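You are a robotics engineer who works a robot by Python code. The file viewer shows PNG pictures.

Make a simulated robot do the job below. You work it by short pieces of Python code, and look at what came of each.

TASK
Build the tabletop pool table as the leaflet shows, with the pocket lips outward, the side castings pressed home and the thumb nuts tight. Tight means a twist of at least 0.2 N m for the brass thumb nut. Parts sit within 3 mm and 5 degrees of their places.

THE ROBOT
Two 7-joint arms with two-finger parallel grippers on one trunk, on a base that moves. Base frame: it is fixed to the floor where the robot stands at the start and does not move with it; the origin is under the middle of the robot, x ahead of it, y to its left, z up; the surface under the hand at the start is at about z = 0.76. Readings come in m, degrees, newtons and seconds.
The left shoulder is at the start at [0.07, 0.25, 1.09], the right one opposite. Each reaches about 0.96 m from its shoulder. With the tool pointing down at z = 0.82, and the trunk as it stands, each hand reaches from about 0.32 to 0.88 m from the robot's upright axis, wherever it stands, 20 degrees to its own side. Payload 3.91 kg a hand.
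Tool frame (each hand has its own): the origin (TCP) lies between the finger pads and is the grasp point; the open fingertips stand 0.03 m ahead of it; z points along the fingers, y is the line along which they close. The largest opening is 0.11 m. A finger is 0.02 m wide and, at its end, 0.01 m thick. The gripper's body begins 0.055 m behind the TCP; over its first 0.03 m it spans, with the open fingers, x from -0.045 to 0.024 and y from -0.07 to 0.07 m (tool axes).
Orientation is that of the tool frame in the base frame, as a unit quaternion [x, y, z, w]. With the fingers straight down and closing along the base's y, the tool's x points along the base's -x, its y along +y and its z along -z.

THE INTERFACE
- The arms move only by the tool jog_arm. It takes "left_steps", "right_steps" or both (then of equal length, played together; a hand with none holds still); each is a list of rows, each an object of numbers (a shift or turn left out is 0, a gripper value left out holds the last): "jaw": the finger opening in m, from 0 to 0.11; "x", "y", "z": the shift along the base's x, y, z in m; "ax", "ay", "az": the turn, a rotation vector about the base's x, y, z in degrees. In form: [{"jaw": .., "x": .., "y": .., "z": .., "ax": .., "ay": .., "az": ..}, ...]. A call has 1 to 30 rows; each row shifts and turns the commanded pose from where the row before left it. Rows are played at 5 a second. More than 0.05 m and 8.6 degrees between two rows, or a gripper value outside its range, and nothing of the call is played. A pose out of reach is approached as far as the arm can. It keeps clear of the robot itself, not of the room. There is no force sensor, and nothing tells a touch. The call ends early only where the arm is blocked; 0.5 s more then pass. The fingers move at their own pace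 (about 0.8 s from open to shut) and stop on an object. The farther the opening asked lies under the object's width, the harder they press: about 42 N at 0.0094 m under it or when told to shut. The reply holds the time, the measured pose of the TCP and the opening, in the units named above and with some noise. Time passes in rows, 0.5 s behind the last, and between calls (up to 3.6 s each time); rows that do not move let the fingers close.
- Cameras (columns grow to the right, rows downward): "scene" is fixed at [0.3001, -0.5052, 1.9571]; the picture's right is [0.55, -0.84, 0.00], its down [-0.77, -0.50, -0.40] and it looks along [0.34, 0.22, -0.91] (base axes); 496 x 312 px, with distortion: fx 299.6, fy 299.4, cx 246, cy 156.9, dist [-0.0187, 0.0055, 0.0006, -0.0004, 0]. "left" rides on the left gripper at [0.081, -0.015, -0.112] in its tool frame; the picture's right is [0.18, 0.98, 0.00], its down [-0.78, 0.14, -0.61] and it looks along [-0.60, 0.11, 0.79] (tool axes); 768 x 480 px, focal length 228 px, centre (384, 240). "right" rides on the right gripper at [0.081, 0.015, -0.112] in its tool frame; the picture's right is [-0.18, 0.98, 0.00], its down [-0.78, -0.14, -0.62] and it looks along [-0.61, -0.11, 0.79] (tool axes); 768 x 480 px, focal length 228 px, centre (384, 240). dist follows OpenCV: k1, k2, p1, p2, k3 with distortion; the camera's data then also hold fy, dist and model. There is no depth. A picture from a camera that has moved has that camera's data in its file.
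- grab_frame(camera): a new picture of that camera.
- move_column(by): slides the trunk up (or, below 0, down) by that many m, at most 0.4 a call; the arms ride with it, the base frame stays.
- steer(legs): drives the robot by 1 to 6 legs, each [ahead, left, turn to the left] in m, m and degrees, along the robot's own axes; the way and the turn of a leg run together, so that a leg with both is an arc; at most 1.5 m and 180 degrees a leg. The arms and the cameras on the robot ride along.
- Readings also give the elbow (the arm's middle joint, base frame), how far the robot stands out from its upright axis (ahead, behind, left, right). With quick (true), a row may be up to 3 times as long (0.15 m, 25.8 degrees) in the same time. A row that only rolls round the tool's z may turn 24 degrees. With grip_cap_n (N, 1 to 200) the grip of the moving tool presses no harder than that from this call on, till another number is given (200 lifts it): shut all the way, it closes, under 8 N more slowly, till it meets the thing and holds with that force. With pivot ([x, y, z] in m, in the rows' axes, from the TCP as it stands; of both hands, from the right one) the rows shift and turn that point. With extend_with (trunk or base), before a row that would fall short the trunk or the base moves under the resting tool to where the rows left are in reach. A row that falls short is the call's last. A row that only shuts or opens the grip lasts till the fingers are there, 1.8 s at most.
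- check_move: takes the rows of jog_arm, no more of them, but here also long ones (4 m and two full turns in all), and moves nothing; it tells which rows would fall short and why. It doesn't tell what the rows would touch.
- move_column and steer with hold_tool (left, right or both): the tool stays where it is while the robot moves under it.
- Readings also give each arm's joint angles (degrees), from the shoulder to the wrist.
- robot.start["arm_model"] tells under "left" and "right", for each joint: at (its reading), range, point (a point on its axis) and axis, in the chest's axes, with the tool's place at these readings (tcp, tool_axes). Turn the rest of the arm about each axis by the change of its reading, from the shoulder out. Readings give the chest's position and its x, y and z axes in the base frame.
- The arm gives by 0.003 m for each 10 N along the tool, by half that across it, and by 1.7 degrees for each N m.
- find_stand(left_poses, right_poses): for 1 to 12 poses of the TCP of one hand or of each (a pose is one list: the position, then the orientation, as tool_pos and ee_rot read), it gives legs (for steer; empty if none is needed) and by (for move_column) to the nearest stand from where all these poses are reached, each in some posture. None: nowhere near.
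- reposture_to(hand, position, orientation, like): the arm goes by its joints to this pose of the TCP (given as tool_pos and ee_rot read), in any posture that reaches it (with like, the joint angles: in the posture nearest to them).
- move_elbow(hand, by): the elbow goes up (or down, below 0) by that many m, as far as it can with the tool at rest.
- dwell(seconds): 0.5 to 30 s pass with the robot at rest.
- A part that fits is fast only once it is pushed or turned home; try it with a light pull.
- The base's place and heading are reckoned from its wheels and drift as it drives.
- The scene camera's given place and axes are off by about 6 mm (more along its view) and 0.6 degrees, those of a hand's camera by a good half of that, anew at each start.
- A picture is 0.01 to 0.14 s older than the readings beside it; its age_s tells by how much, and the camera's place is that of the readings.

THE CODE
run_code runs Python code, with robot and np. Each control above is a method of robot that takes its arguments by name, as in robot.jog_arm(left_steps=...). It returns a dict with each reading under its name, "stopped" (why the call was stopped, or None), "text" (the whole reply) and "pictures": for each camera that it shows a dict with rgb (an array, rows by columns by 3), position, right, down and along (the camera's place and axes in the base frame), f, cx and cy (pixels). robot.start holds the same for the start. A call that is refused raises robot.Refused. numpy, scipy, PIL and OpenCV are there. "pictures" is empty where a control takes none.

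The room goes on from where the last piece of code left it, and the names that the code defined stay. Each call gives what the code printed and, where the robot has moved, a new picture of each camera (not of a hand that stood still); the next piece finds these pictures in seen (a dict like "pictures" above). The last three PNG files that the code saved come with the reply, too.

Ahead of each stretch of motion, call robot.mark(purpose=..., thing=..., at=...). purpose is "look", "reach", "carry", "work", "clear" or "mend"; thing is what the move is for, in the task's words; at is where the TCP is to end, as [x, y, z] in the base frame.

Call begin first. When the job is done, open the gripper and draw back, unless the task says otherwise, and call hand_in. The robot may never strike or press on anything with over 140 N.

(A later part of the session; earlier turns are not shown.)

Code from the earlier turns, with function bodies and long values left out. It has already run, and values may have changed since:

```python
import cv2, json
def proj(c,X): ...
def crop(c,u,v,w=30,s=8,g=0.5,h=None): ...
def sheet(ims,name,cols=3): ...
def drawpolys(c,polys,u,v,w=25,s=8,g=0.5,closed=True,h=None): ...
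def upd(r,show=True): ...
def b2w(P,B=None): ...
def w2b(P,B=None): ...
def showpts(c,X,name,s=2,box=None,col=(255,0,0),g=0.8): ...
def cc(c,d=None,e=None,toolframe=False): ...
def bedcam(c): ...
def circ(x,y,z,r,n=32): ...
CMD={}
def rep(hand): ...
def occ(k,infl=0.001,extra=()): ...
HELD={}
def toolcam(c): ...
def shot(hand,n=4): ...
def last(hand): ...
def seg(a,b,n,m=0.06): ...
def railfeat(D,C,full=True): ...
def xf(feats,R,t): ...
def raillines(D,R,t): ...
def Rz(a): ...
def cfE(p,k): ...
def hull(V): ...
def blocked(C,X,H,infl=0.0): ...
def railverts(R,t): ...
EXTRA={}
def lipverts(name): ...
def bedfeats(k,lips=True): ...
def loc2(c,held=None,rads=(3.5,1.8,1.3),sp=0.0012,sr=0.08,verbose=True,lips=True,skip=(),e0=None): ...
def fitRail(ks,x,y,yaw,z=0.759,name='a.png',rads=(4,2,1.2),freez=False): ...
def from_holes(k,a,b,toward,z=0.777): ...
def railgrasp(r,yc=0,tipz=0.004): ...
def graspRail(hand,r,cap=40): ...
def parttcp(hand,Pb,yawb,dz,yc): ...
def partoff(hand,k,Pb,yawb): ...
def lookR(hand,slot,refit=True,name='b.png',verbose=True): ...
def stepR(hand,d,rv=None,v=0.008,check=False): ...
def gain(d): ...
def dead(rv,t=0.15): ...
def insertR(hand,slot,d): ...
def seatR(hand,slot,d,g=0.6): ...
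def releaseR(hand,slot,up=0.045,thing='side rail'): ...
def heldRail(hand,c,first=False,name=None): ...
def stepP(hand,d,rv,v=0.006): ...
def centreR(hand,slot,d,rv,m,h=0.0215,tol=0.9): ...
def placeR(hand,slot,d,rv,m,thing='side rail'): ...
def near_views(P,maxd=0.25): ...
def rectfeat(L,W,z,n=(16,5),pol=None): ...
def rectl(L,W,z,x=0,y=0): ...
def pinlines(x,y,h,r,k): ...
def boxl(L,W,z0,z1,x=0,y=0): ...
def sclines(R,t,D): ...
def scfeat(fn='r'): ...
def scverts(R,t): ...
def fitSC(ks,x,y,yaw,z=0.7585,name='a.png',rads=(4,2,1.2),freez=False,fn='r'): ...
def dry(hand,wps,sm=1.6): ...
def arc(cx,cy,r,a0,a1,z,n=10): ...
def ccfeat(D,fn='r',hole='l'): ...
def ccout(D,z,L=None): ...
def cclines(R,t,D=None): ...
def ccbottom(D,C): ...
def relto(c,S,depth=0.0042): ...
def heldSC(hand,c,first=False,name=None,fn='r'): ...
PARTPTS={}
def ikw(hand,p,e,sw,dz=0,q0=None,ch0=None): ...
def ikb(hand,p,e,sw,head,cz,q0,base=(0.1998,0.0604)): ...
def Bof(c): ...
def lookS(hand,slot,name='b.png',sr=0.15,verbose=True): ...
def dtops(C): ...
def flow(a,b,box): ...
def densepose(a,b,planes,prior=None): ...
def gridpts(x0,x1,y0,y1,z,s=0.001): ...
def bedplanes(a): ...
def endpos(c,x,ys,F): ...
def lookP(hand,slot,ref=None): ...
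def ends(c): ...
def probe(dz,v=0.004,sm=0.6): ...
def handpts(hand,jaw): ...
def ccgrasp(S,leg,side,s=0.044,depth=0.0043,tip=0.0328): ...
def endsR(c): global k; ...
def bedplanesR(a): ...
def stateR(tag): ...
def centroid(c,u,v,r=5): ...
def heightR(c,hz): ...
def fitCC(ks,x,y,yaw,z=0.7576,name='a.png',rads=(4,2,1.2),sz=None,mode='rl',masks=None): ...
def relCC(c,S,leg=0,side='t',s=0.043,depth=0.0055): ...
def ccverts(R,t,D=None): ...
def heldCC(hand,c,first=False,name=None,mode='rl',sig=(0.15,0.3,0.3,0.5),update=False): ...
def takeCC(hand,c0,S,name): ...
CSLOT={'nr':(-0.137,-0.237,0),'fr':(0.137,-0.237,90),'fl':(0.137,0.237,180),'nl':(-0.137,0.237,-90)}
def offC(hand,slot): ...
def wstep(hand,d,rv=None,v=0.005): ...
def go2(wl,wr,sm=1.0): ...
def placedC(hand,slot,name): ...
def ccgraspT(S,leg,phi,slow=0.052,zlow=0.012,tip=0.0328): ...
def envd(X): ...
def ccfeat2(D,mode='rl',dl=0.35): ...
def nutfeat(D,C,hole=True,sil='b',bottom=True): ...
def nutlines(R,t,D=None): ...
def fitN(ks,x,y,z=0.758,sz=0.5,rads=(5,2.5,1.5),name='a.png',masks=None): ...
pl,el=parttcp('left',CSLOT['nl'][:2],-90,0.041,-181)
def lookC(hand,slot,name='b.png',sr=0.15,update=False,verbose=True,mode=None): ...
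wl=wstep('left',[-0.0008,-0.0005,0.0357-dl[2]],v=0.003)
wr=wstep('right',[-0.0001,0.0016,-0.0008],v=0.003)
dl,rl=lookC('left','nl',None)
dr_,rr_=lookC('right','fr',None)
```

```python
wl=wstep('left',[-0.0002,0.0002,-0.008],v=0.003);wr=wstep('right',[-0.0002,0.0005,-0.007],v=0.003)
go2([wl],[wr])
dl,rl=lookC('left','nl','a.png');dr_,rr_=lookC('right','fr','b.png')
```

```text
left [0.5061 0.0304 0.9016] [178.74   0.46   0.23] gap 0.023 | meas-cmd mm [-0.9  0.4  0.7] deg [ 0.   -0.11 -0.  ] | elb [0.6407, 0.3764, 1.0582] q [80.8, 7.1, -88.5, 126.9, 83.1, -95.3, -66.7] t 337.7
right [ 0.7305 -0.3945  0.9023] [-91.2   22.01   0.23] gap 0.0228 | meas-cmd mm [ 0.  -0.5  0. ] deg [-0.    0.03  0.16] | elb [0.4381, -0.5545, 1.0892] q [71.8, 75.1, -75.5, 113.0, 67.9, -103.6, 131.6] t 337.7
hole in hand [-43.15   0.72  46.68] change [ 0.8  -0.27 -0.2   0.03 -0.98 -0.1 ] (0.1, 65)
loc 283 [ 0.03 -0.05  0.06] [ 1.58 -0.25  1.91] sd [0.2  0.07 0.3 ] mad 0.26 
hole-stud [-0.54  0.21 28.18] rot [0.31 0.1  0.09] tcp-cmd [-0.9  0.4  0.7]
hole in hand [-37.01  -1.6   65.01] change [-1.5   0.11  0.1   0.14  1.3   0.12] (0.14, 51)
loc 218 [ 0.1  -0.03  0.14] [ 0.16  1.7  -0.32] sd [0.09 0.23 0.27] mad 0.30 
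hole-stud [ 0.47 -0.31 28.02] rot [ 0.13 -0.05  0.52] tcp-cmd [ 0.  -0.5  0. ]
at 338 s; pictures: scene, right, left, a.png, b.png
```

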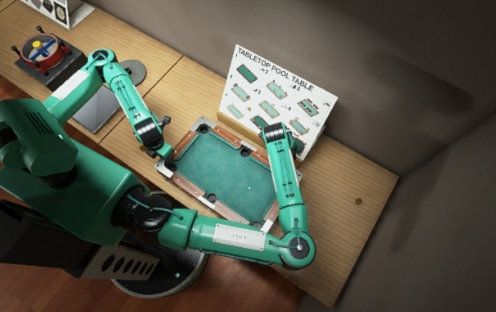

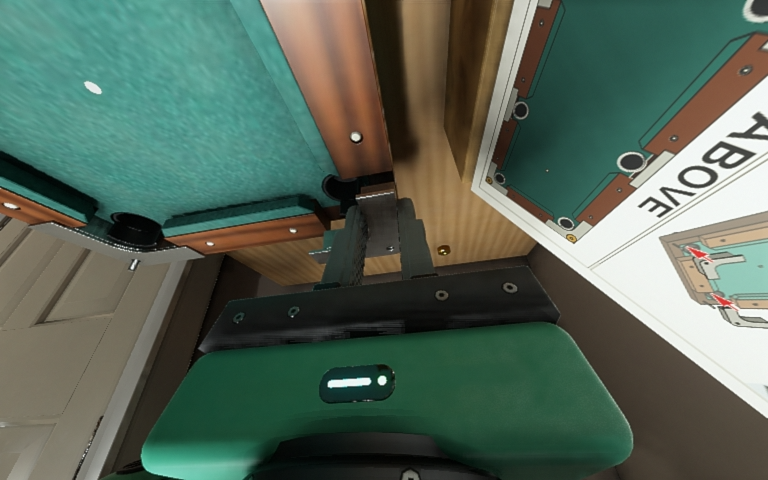

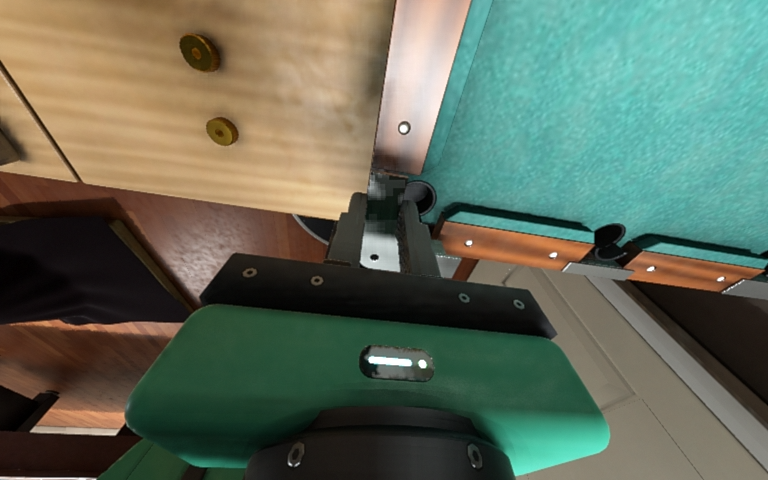

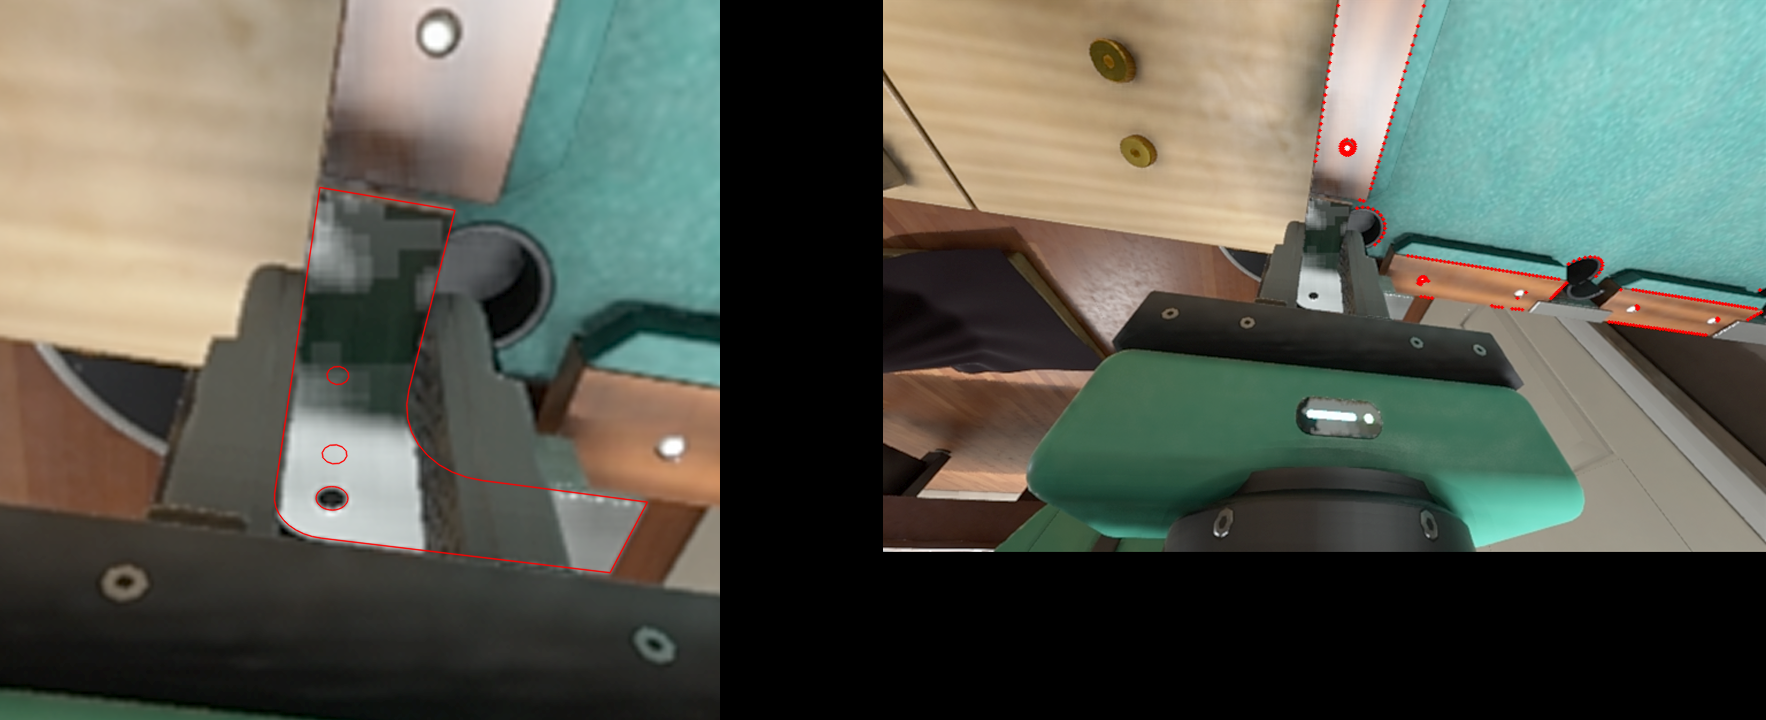

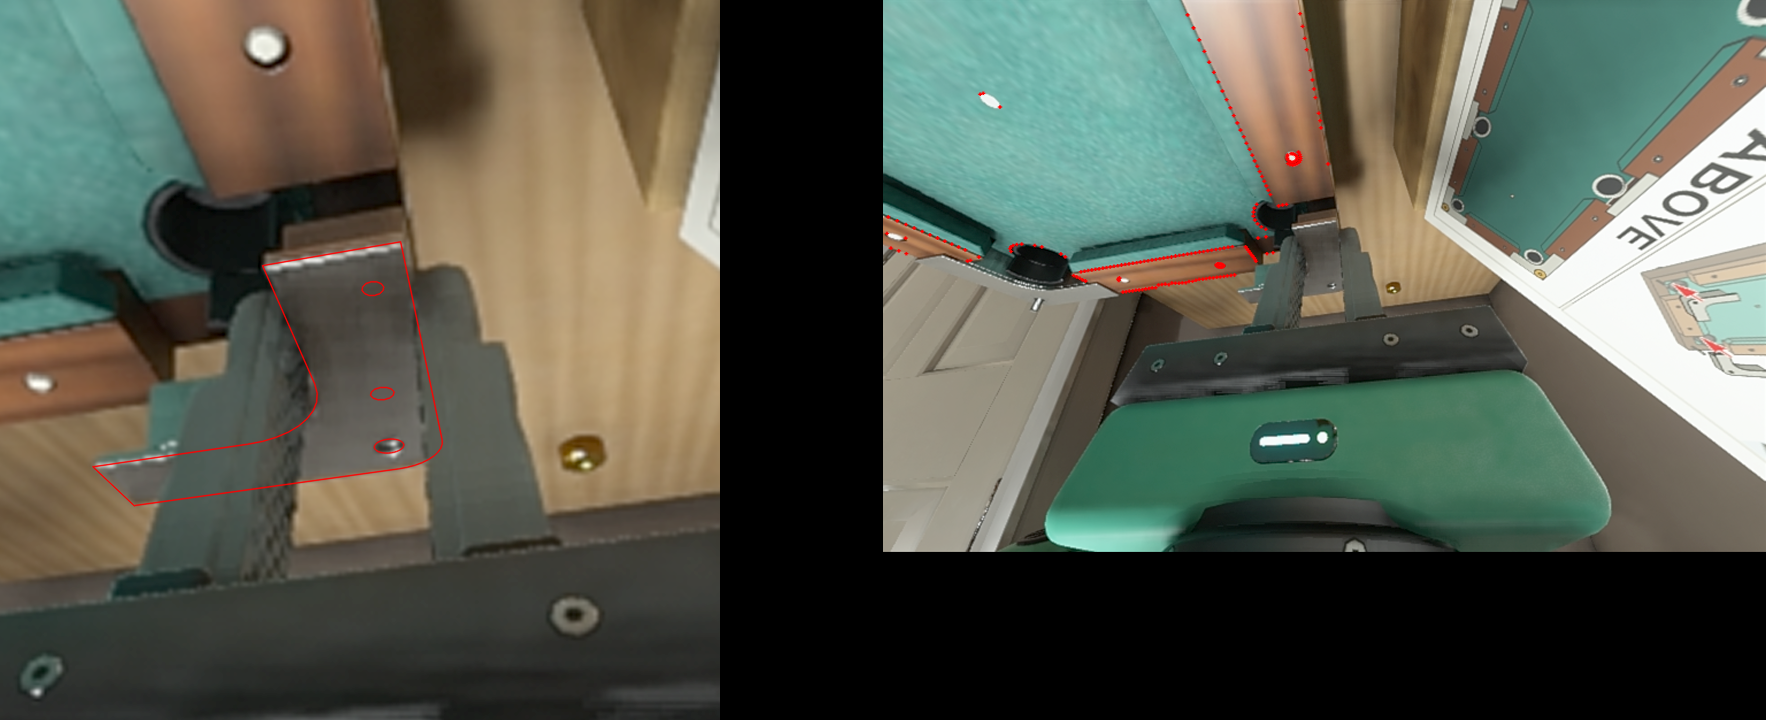

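```python
wl=wstep('left',[0.0002,0,0.0035-dl[2]],v=0.005);wr=wstep('right',[-0.0002,0.0002,0.0035-dr_[2]],v=0.005)
go2([wl],[wr])
dl,rl=lookC('left','nl','a.png');dr_,rr_=lookC('right','fr','b.png')
```

```text
left [0.5074 0.0294 0.8812] [178.51   0.69   0.12] gap 0.023 | meas-cmd mm [ 1.1 -1.   4.3] deg [ 0.11  0.22 -0.23] | elb [0.6398, 0.3783, 1.0481] q [79.2, 7.2, -91.0, 126.2, 80.3, -94.1, -67.5] t 339.4
right [ 0.7301 -0.3948  0.8779] [-91.29  22.19   0.25] gap 0.0228 | meas-cmd mm [-0.2 -0.5  0.1] deg [-0.18 -0.02 -0.08] | elb [0.4414, -0.5569, 1.0816] q [69.4, 74.6, -76.5, 112.5, 66.1, -101.2, 132.5] t 339.4
hole in hand [-44.63   1.    44.2 ] change [ 0.01 -0.02 -0.74 -0.23 -3.48 -0.05] (0.28, 72)
loc 272 [ 0.03 -0.12  0.08] [0.96 0.44 0.73] sd [0.17 0.07 0.25] mad 0.28 
hole-stud [0.01 0.16 6.72] rot [ 0.43  0.27 -0.12] tcp-cmd [ 1.1 -1.   4.3]
hole in hand [-36.32  -1.63  64.24] change [-0.11 -0.01  0.04 -0.1   0.15  0.2 ] (0.15, 40)
loc 202 [ 0.24 -0.08 -0.09] [-0.07  1.92  0.08] sd [0.09 0.26 0.2 ] mad 0.31 
hole-stud [-0.43 -0.4   4.05] rot [ 0.1  -0.12  0.2 ] tcp-cmd [-0.2 -0.5  0.1]
at 339 s; pictures: scene, right, left, a.png, b.png
```

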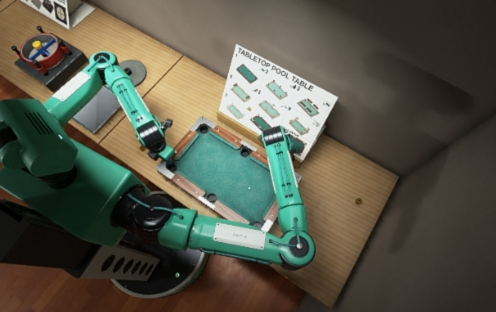

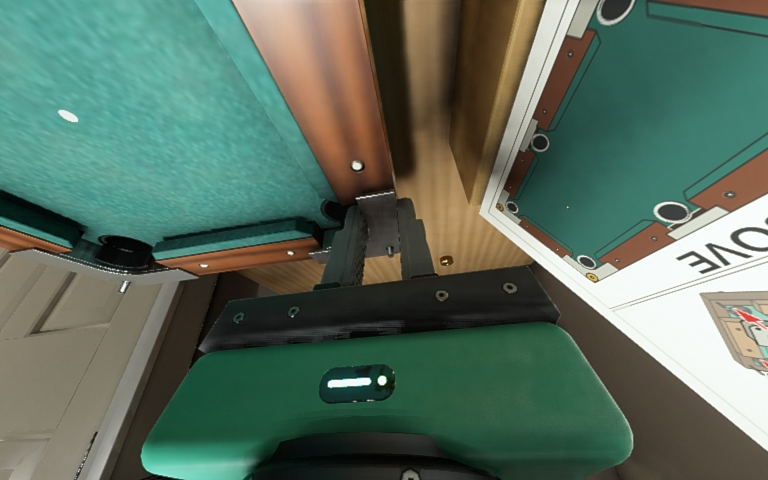

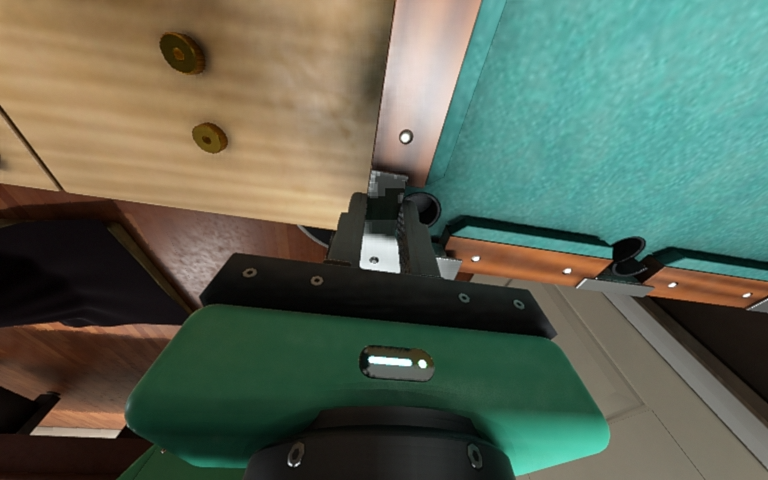

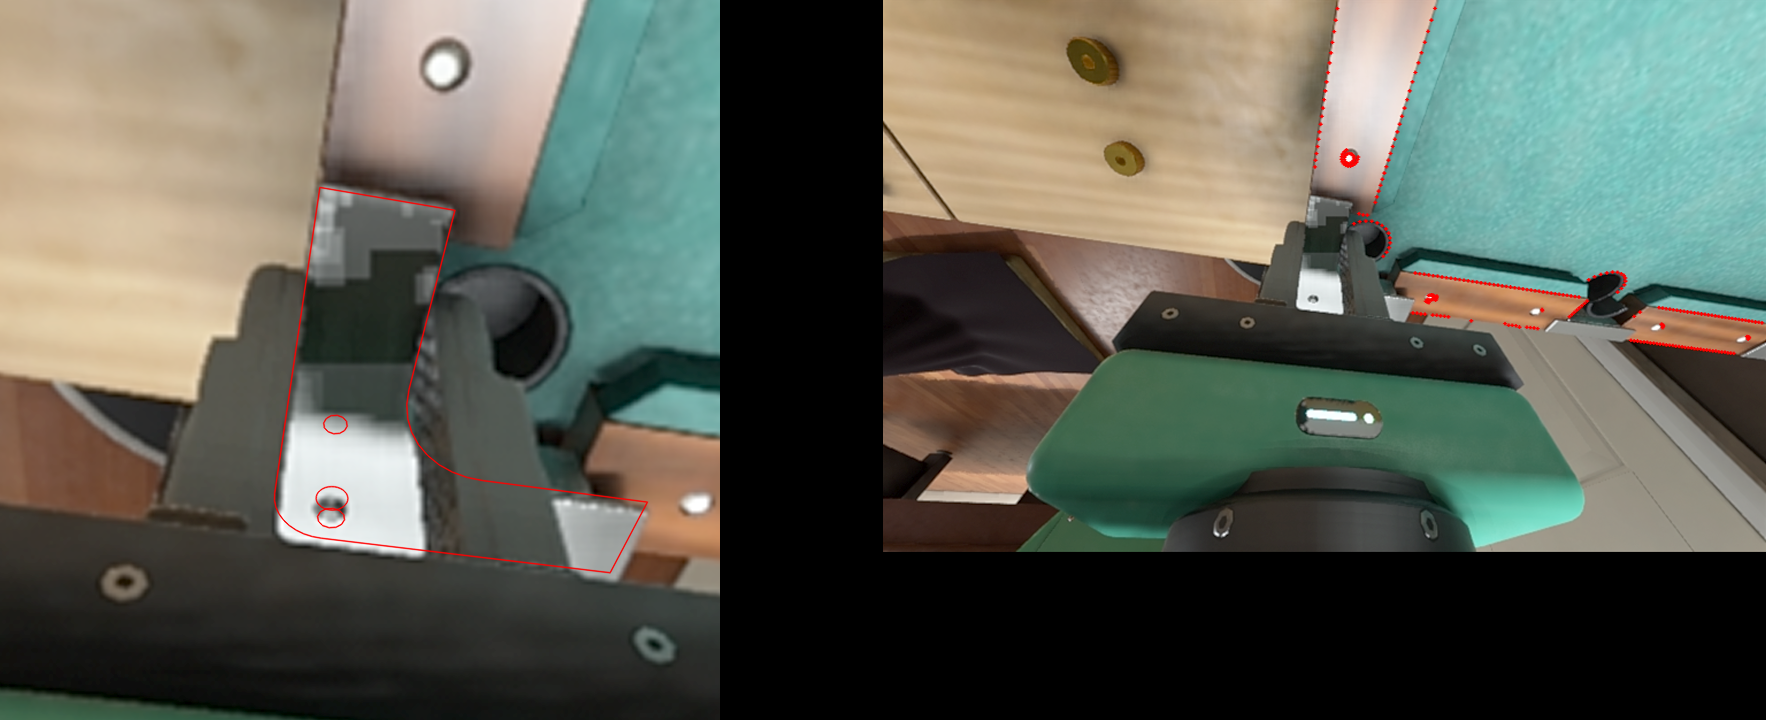

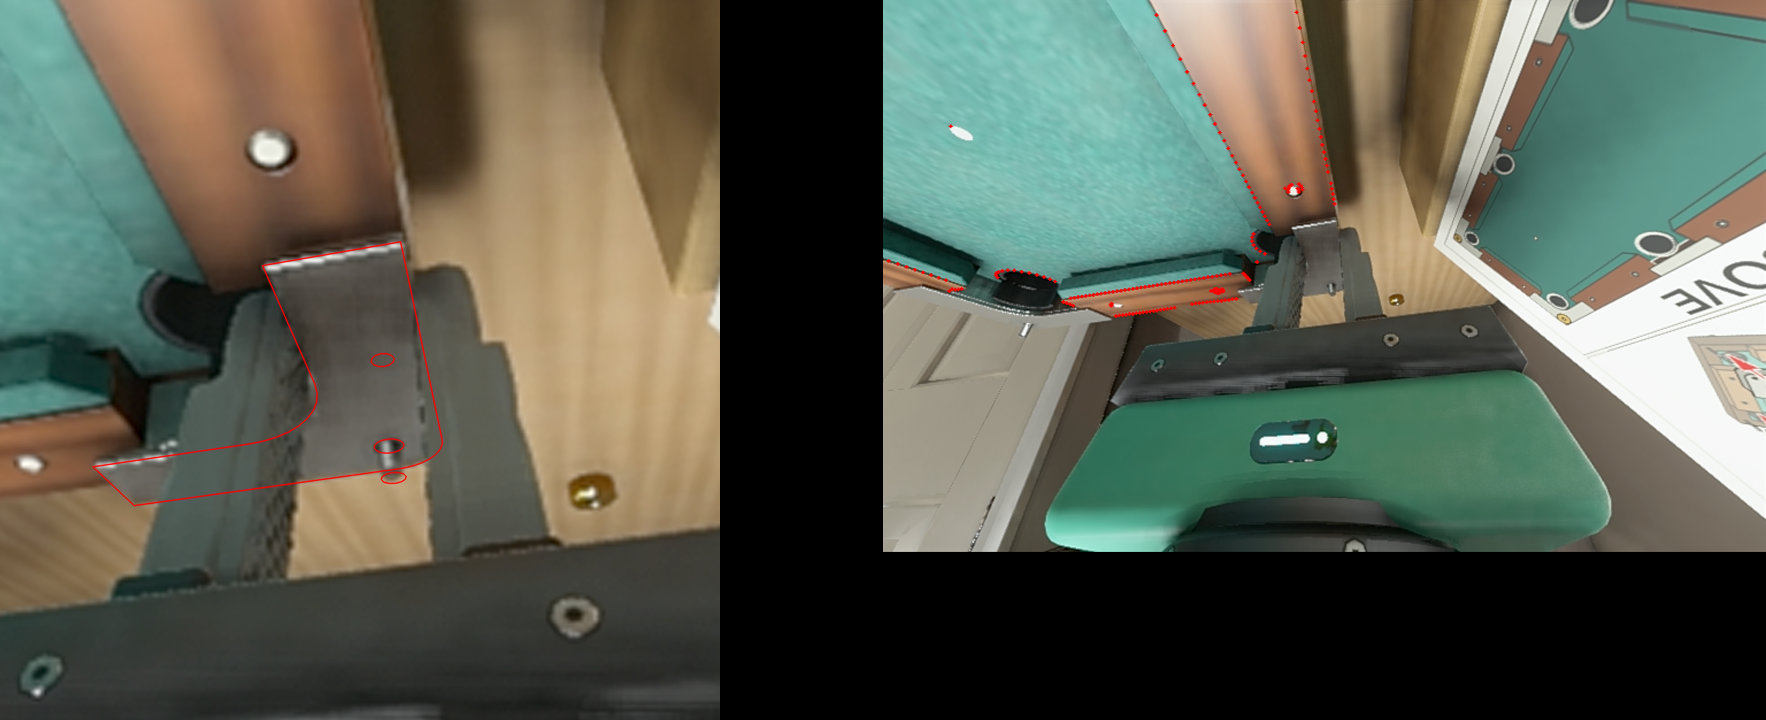

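```python
c=shot('left',10);H=HELD['left'];old=(H['R'],H['t'].copy())
k=toolcam(c)
R,t=heldCC('left',c,name='a.png',sig=(1,5,0.5,0.7))
H['R'],H['t']=R,t
k=loc2(c,ccverts(R,t),sr=0.15);d,rv=partoff('left',k,CSLOT['nl'][:2],-90);print(d*1e3,rv)
p,Rt=k['tp'];print('tcp above bed',w2b(p)*1e3, 'cmd',w2b(CMD['left'][:3])*1e3)
sheet([crop(c,410,225,70,7,0.7)],'b.png',1)
```

```text
hole in hand [-44.75   0.73  43.49] change [ 0.07 -0.09 -0.91  0.13 -4.17  0.08] (0.3, 72)
loc 270 [ 0.03 -0.11  0.08] [0.98 0.45 0.75] sd [0.17 0.07 0.26] mad 0.28 
[-1.01932177  0.39372689 10.88768294] [ 0.66617003  4.44109311 -0.21975309]
tcp above bed [-92.84106866 238.03624307  53.92511053] cmd [-94.93591857 238.54064266  48.89531655]
at 339 s; pictures: a.png, b.png
```

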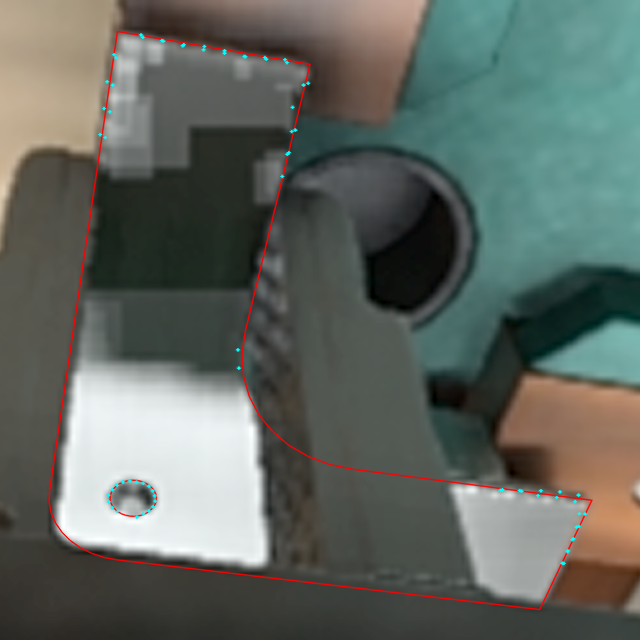

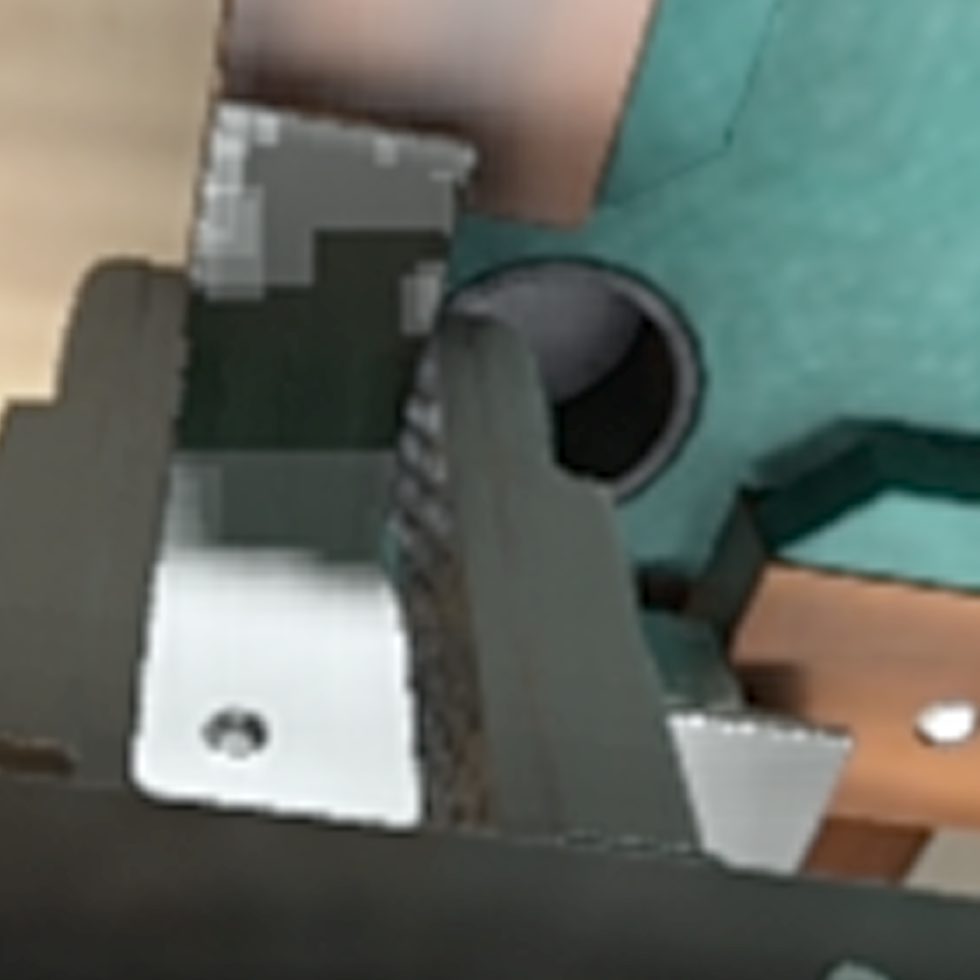

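```python
robot.mark(purpose='mend',thing='corner casting cocked on its stud',at=[0.507,0.030,0.884])
wl=wstep('left',[0.0009,-0.0004,0.0045],rv=[-0.3,-3.7,0],v=0.003);wl['w']=1.5
wr=wstep('right',[0.0002,0.0002,-0.001-dr_[2]],v=0.003)
go2([wl],[wr])
H=HELD['left'];H['anchor']=(H['R'],H['t'].copy())
dl,rl=lookC('left','nl','a.png');dr_,rr_=lookC('right','fr','b.png')
```

```text
left [0.505  0.0294 0.8837] [178.52  -3.21   0.42] gap 0.023 | meas-cmd mm [-0.4  0.2 -4.8] deg [-0.1  -0.19  0.01] | elb [0.6412, 0.3684, 1.054] q [80.3, 6.4, -91.7, 128.0, 77.5, -94.9, -65.0] t 340.6
right [ 0.73   -0.3936  0.8732] [-91.29  22.19   0.25] gap 0.0228 | meas-cmd mm [-0.3  1.   0.4] deg [ 0. -0.  0.] | elb [0.4407, -0.5536, 1.0832] q [69.1, 74.4, -76.6, 112.2, 65.9, -100.8, 132.5] t 340.6
hole in hand [-44.46   0.7   43.4 ] change [ 0.27 -0.06 -0.13 -0.03  0.05 -0.02] (0.25, 64)
loc 291 [ 0.08 -0.1   0.17] [0.96 0.07 2.  ] sd [0.16 0.07 0.26] mad 0.24 
hole-stud [-0.43 -0.32 11.68] rot [ 0.33  0.56 -0.12] tcp-cmd [-0.4  0.2 -4.8]
hole in hand [-36.45  -1.33  64.34] change [-0.45  0.27 -0.07  0.07  0.49 -0.  ] (0.13, 27)
loc 203 [ 0.11 -0.24 -0.12] [0.64 0.88 1.68] sd [0.09 0.25 0.2 ] mad 0.34 
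hole-stud [ 0.28 -0.34  1.08] rot [-0.03 -0.28  0.18] tcp-cmd [-0.3  1.   0.4]
at 341 s; pictures: scene, right, left, a.png, b.png
```

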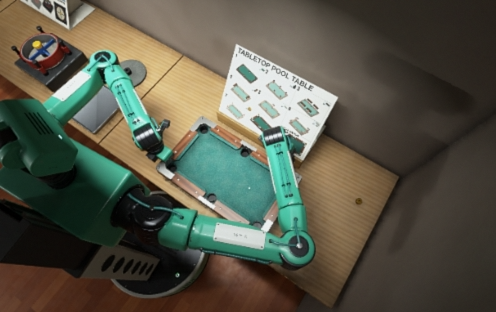

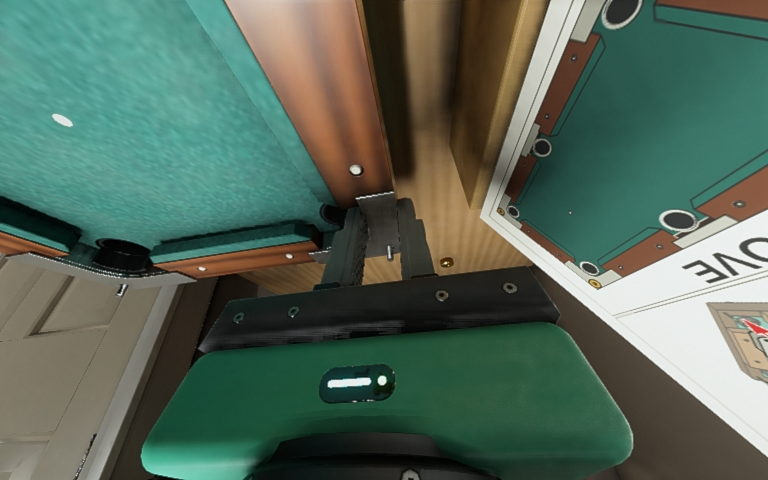

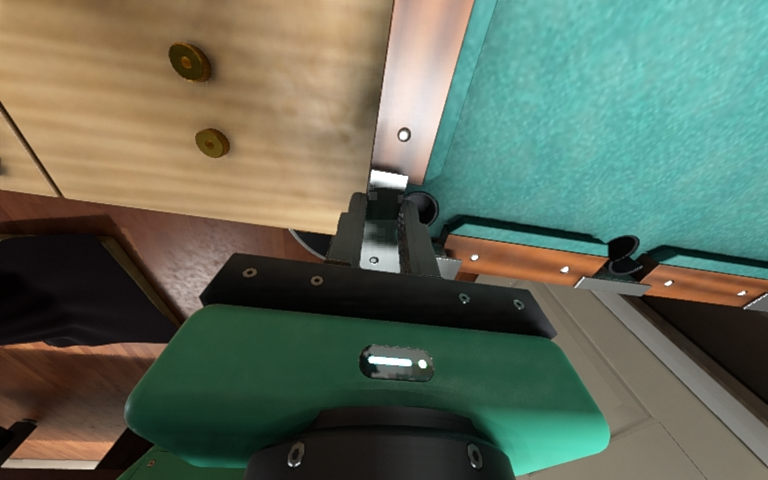

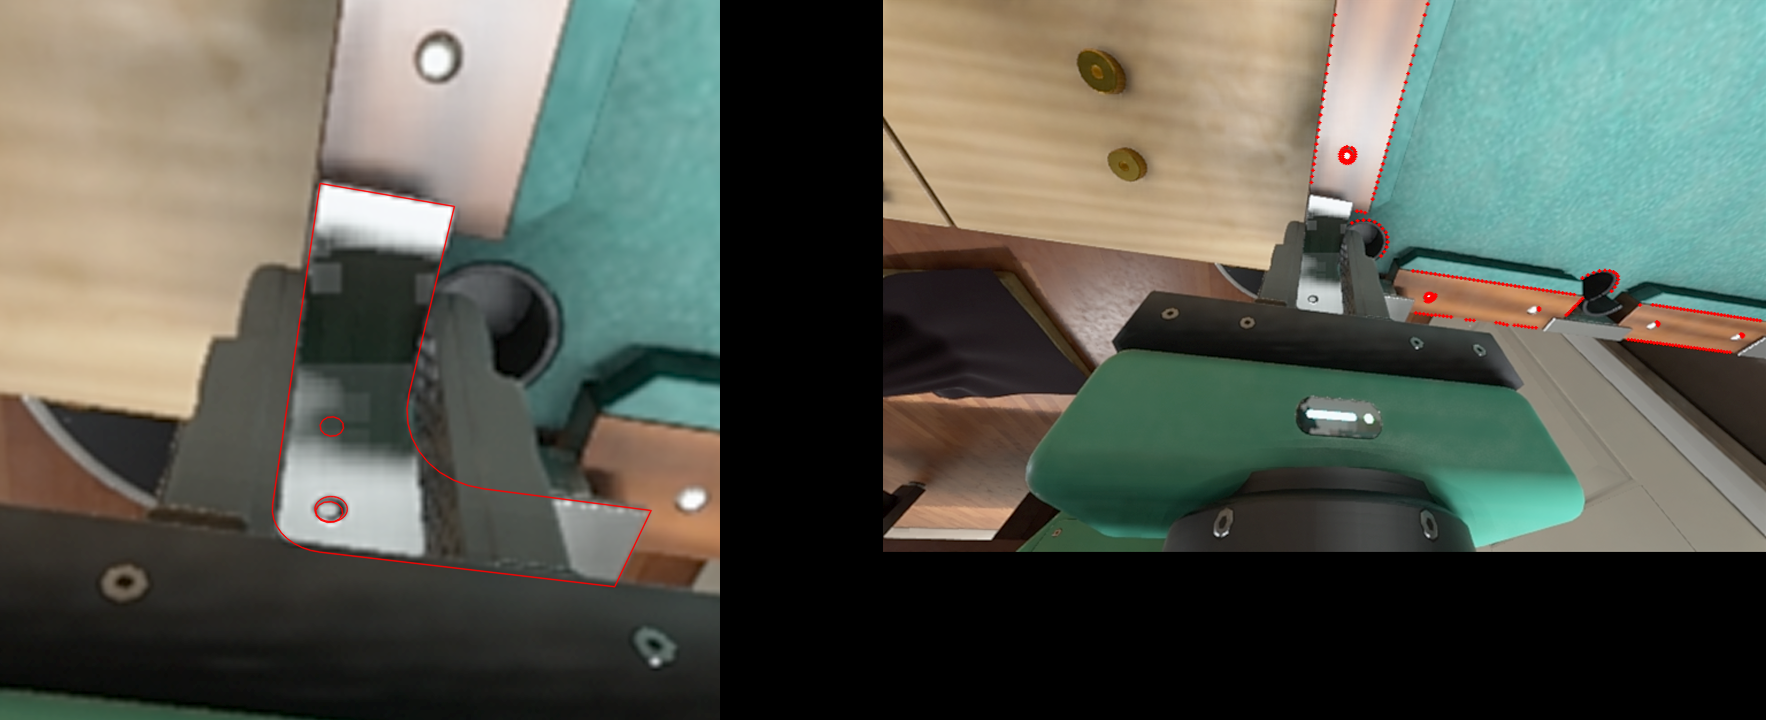

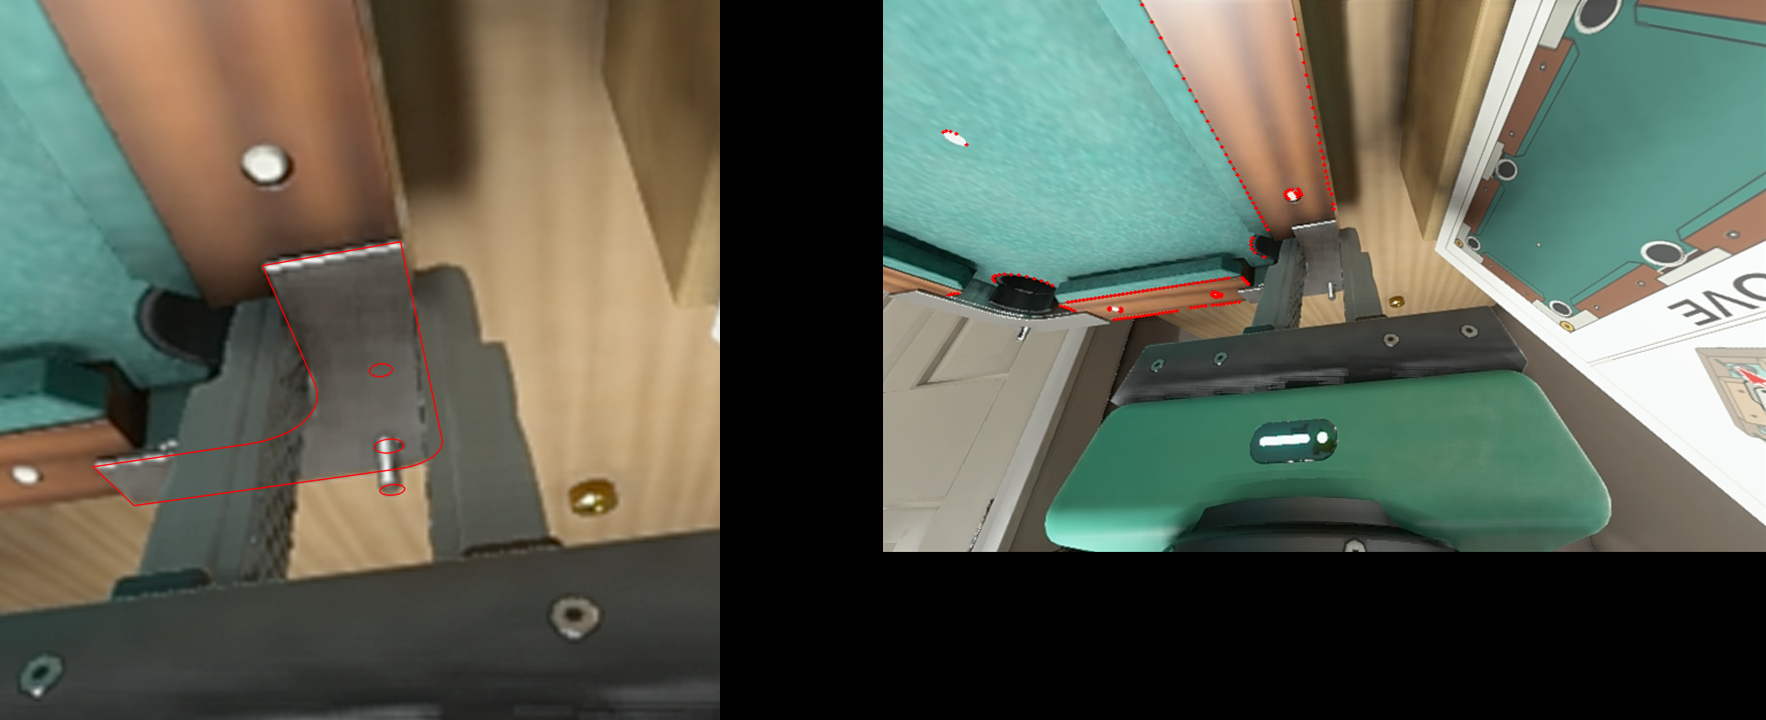

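```python
robot.mark(purpose='carry',thing='corner castings',at=[0.505,0.030,0.875])
wl=wstep('left',[0.0004,0.0003,-0.0095],v=0.003)
wr=wstep('right',[-0.0001,0.0001,-0.0012],v=0.003)
go2([wl],[wr])
dl,rl=lookC('left','nl','a.png');dr_,rr_=lookC('right','fr',None)
```

```text
left [0.5058 0.0283 0.8764] [178.52  -3.21   0.42] gap 0.023 | meas-cmd mm [ 0.4 -1.4  2.2] deg [ 0. -0.  0.] | elb [0.6397, 0.3719, 1.0503] q [79.6, 6.6, -92.7, 127.7, 76.3, -94.3, -65.3] t 341.8
right [ 0.7299 -0.3934  0.8732] [-91.36  22.25   0.18] gap 0.0228 | meas-cmd mm [-0.   0.1  1.2] deg [-0.06  0.06 -0.09] | elb [0.4413, -0.5508, 1.0819] q [69.0, 74.3, -76.6, 112.2, 65.7, -101.0, 132.7] t 341.8
hole in hand [-44.37   0.52  43.27] change [ 0.38 -0.04 -0.22  0.14  0.    0.17] (0.21, 61)
loc 271 [ 0.08 -0.06  0.17] [0.38 1.31 0.34] sd [0.17 0.07 0.26] mad 0.27 
hole-stud [-0.24 -0.18  2.74] rot [ 0.33  0.6  -0.12] tcp-cmd [ 0.4 -1.4  2.2]
hole in hand [-36.2   -1.2   64.22] change [-0.09  0.32 -0.08  0.1   0.32 -0.14] (0.05, 30)
loc 204 [ 0.17 -0.17 -0.19] [0.74 0.51 1.31] sd [0.09 0.27 0.2 ] mad 0.30 
hole-stud [ 0.   -0.5   0.72] rot [-0.03 -0.14  0.01] tcp-cmd [-0.   0.1  1.2]
at 342 s; pictures: scene, left, a.png
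```

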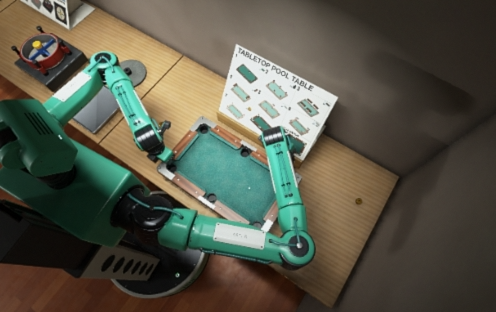

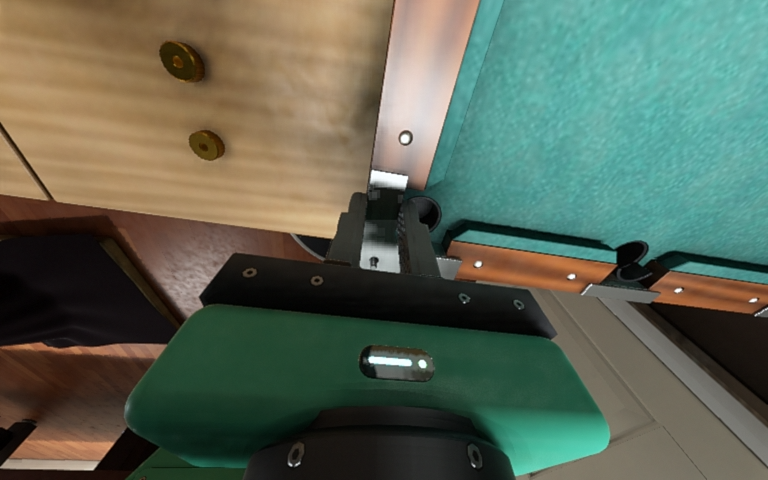

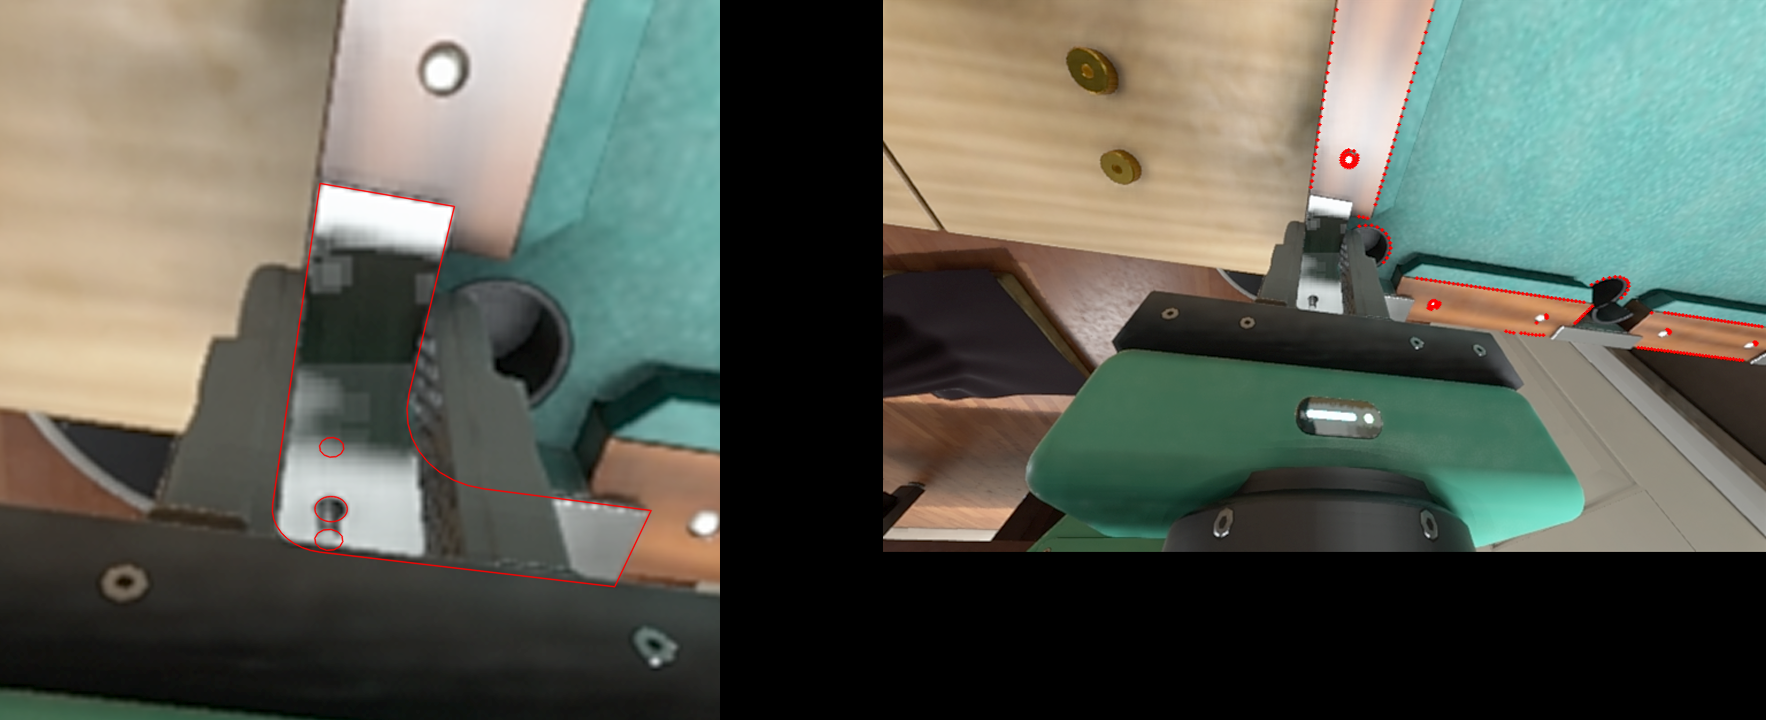

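```python
robot.mark(purpose='clear',thing='corner castings',at=[0.505,0.030,0.93])
r=upd(robot.jog_arm(left_steps=[{'jaw':0.033}],right_steps=[{'jaw':0.040}]),False);CMD['left'][6]=0.033;CMD['right'][6]=0.040
rep('left');rep('right')
placedC('left','nl','a.png')
hand='right';slot='fr';PARTPTS[hand]=None;x,y,yaw=CSLOT[slot];EXTRA['cc'+slot]=dict(verts=ccverts(Rz(yaw),np.array([x,y,0])))
c=shot(hand,8);loc2(c,sr=0.15);kb=bedcam(c);M=occ(cc(c),0.001);cv2.fillConvexPoly(M,cv2.convexHull(np.round(proj(kb,np.concatenate([circ(x,y,0.021,0.0045),circ(x,y,0.034,0.004)]))).astype(np.int32)),1)
q=fitCC([kb],x,y,yaw,z=0,name='b.png',rads=(2.5,1.5),masks=[M],mode='T');print('off',((q[:3]-[x,y,0])*1e3).round(2),round(q[3]-yaw,2))
```

```text
left [0.5062 0.0283 0.8763] [178.64  -3.1    0.42] gap 0.0331 | meas-cmd mm [ 0.8 -1.4  2.1] deg [0.   0.11 0.12] | elb [0.6397, 0.3719, 1.0503] q [79.6, 6.6, -92.7, 127.7, 76.4, -94.3, -65.3] t 343.0
right [ 0.7305 -0.3931  0.8707] [-91.29  22.19   0.25] gap 0.04 | meas-cmd mm [ 0.6  0.4 -1.3] deg [ 0. -0.  0.] | elb [0.4432, -0.5541, 1.079] q [68.8, 74.2, -76.7, 112.2, 65.6, -100.7, 132.9] t 343.0
loc 269 [ 0.05 -0.09  0.08] [0.22 1.27 0.2 ] sd [0.18 0.07 0.26] mad 0.26 
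corner casting rl [-137.34  236.9   -90.41   -0.41] (0.44, 78)
off [-0.34 -0.1  -0.41] -0.41
loc 200 [0.06 0.04 0.02] [1.04 2.29 0.88] sd [0.08 0.2  0.18] mad 0.24 
corner casting T [ 137.75 -233.89   89.86    1.72] (0.18, 65)
off [0.75 3.11 1.72] -0.14
at 343 s; pictures: scene, right, left, a.png, b.png
```

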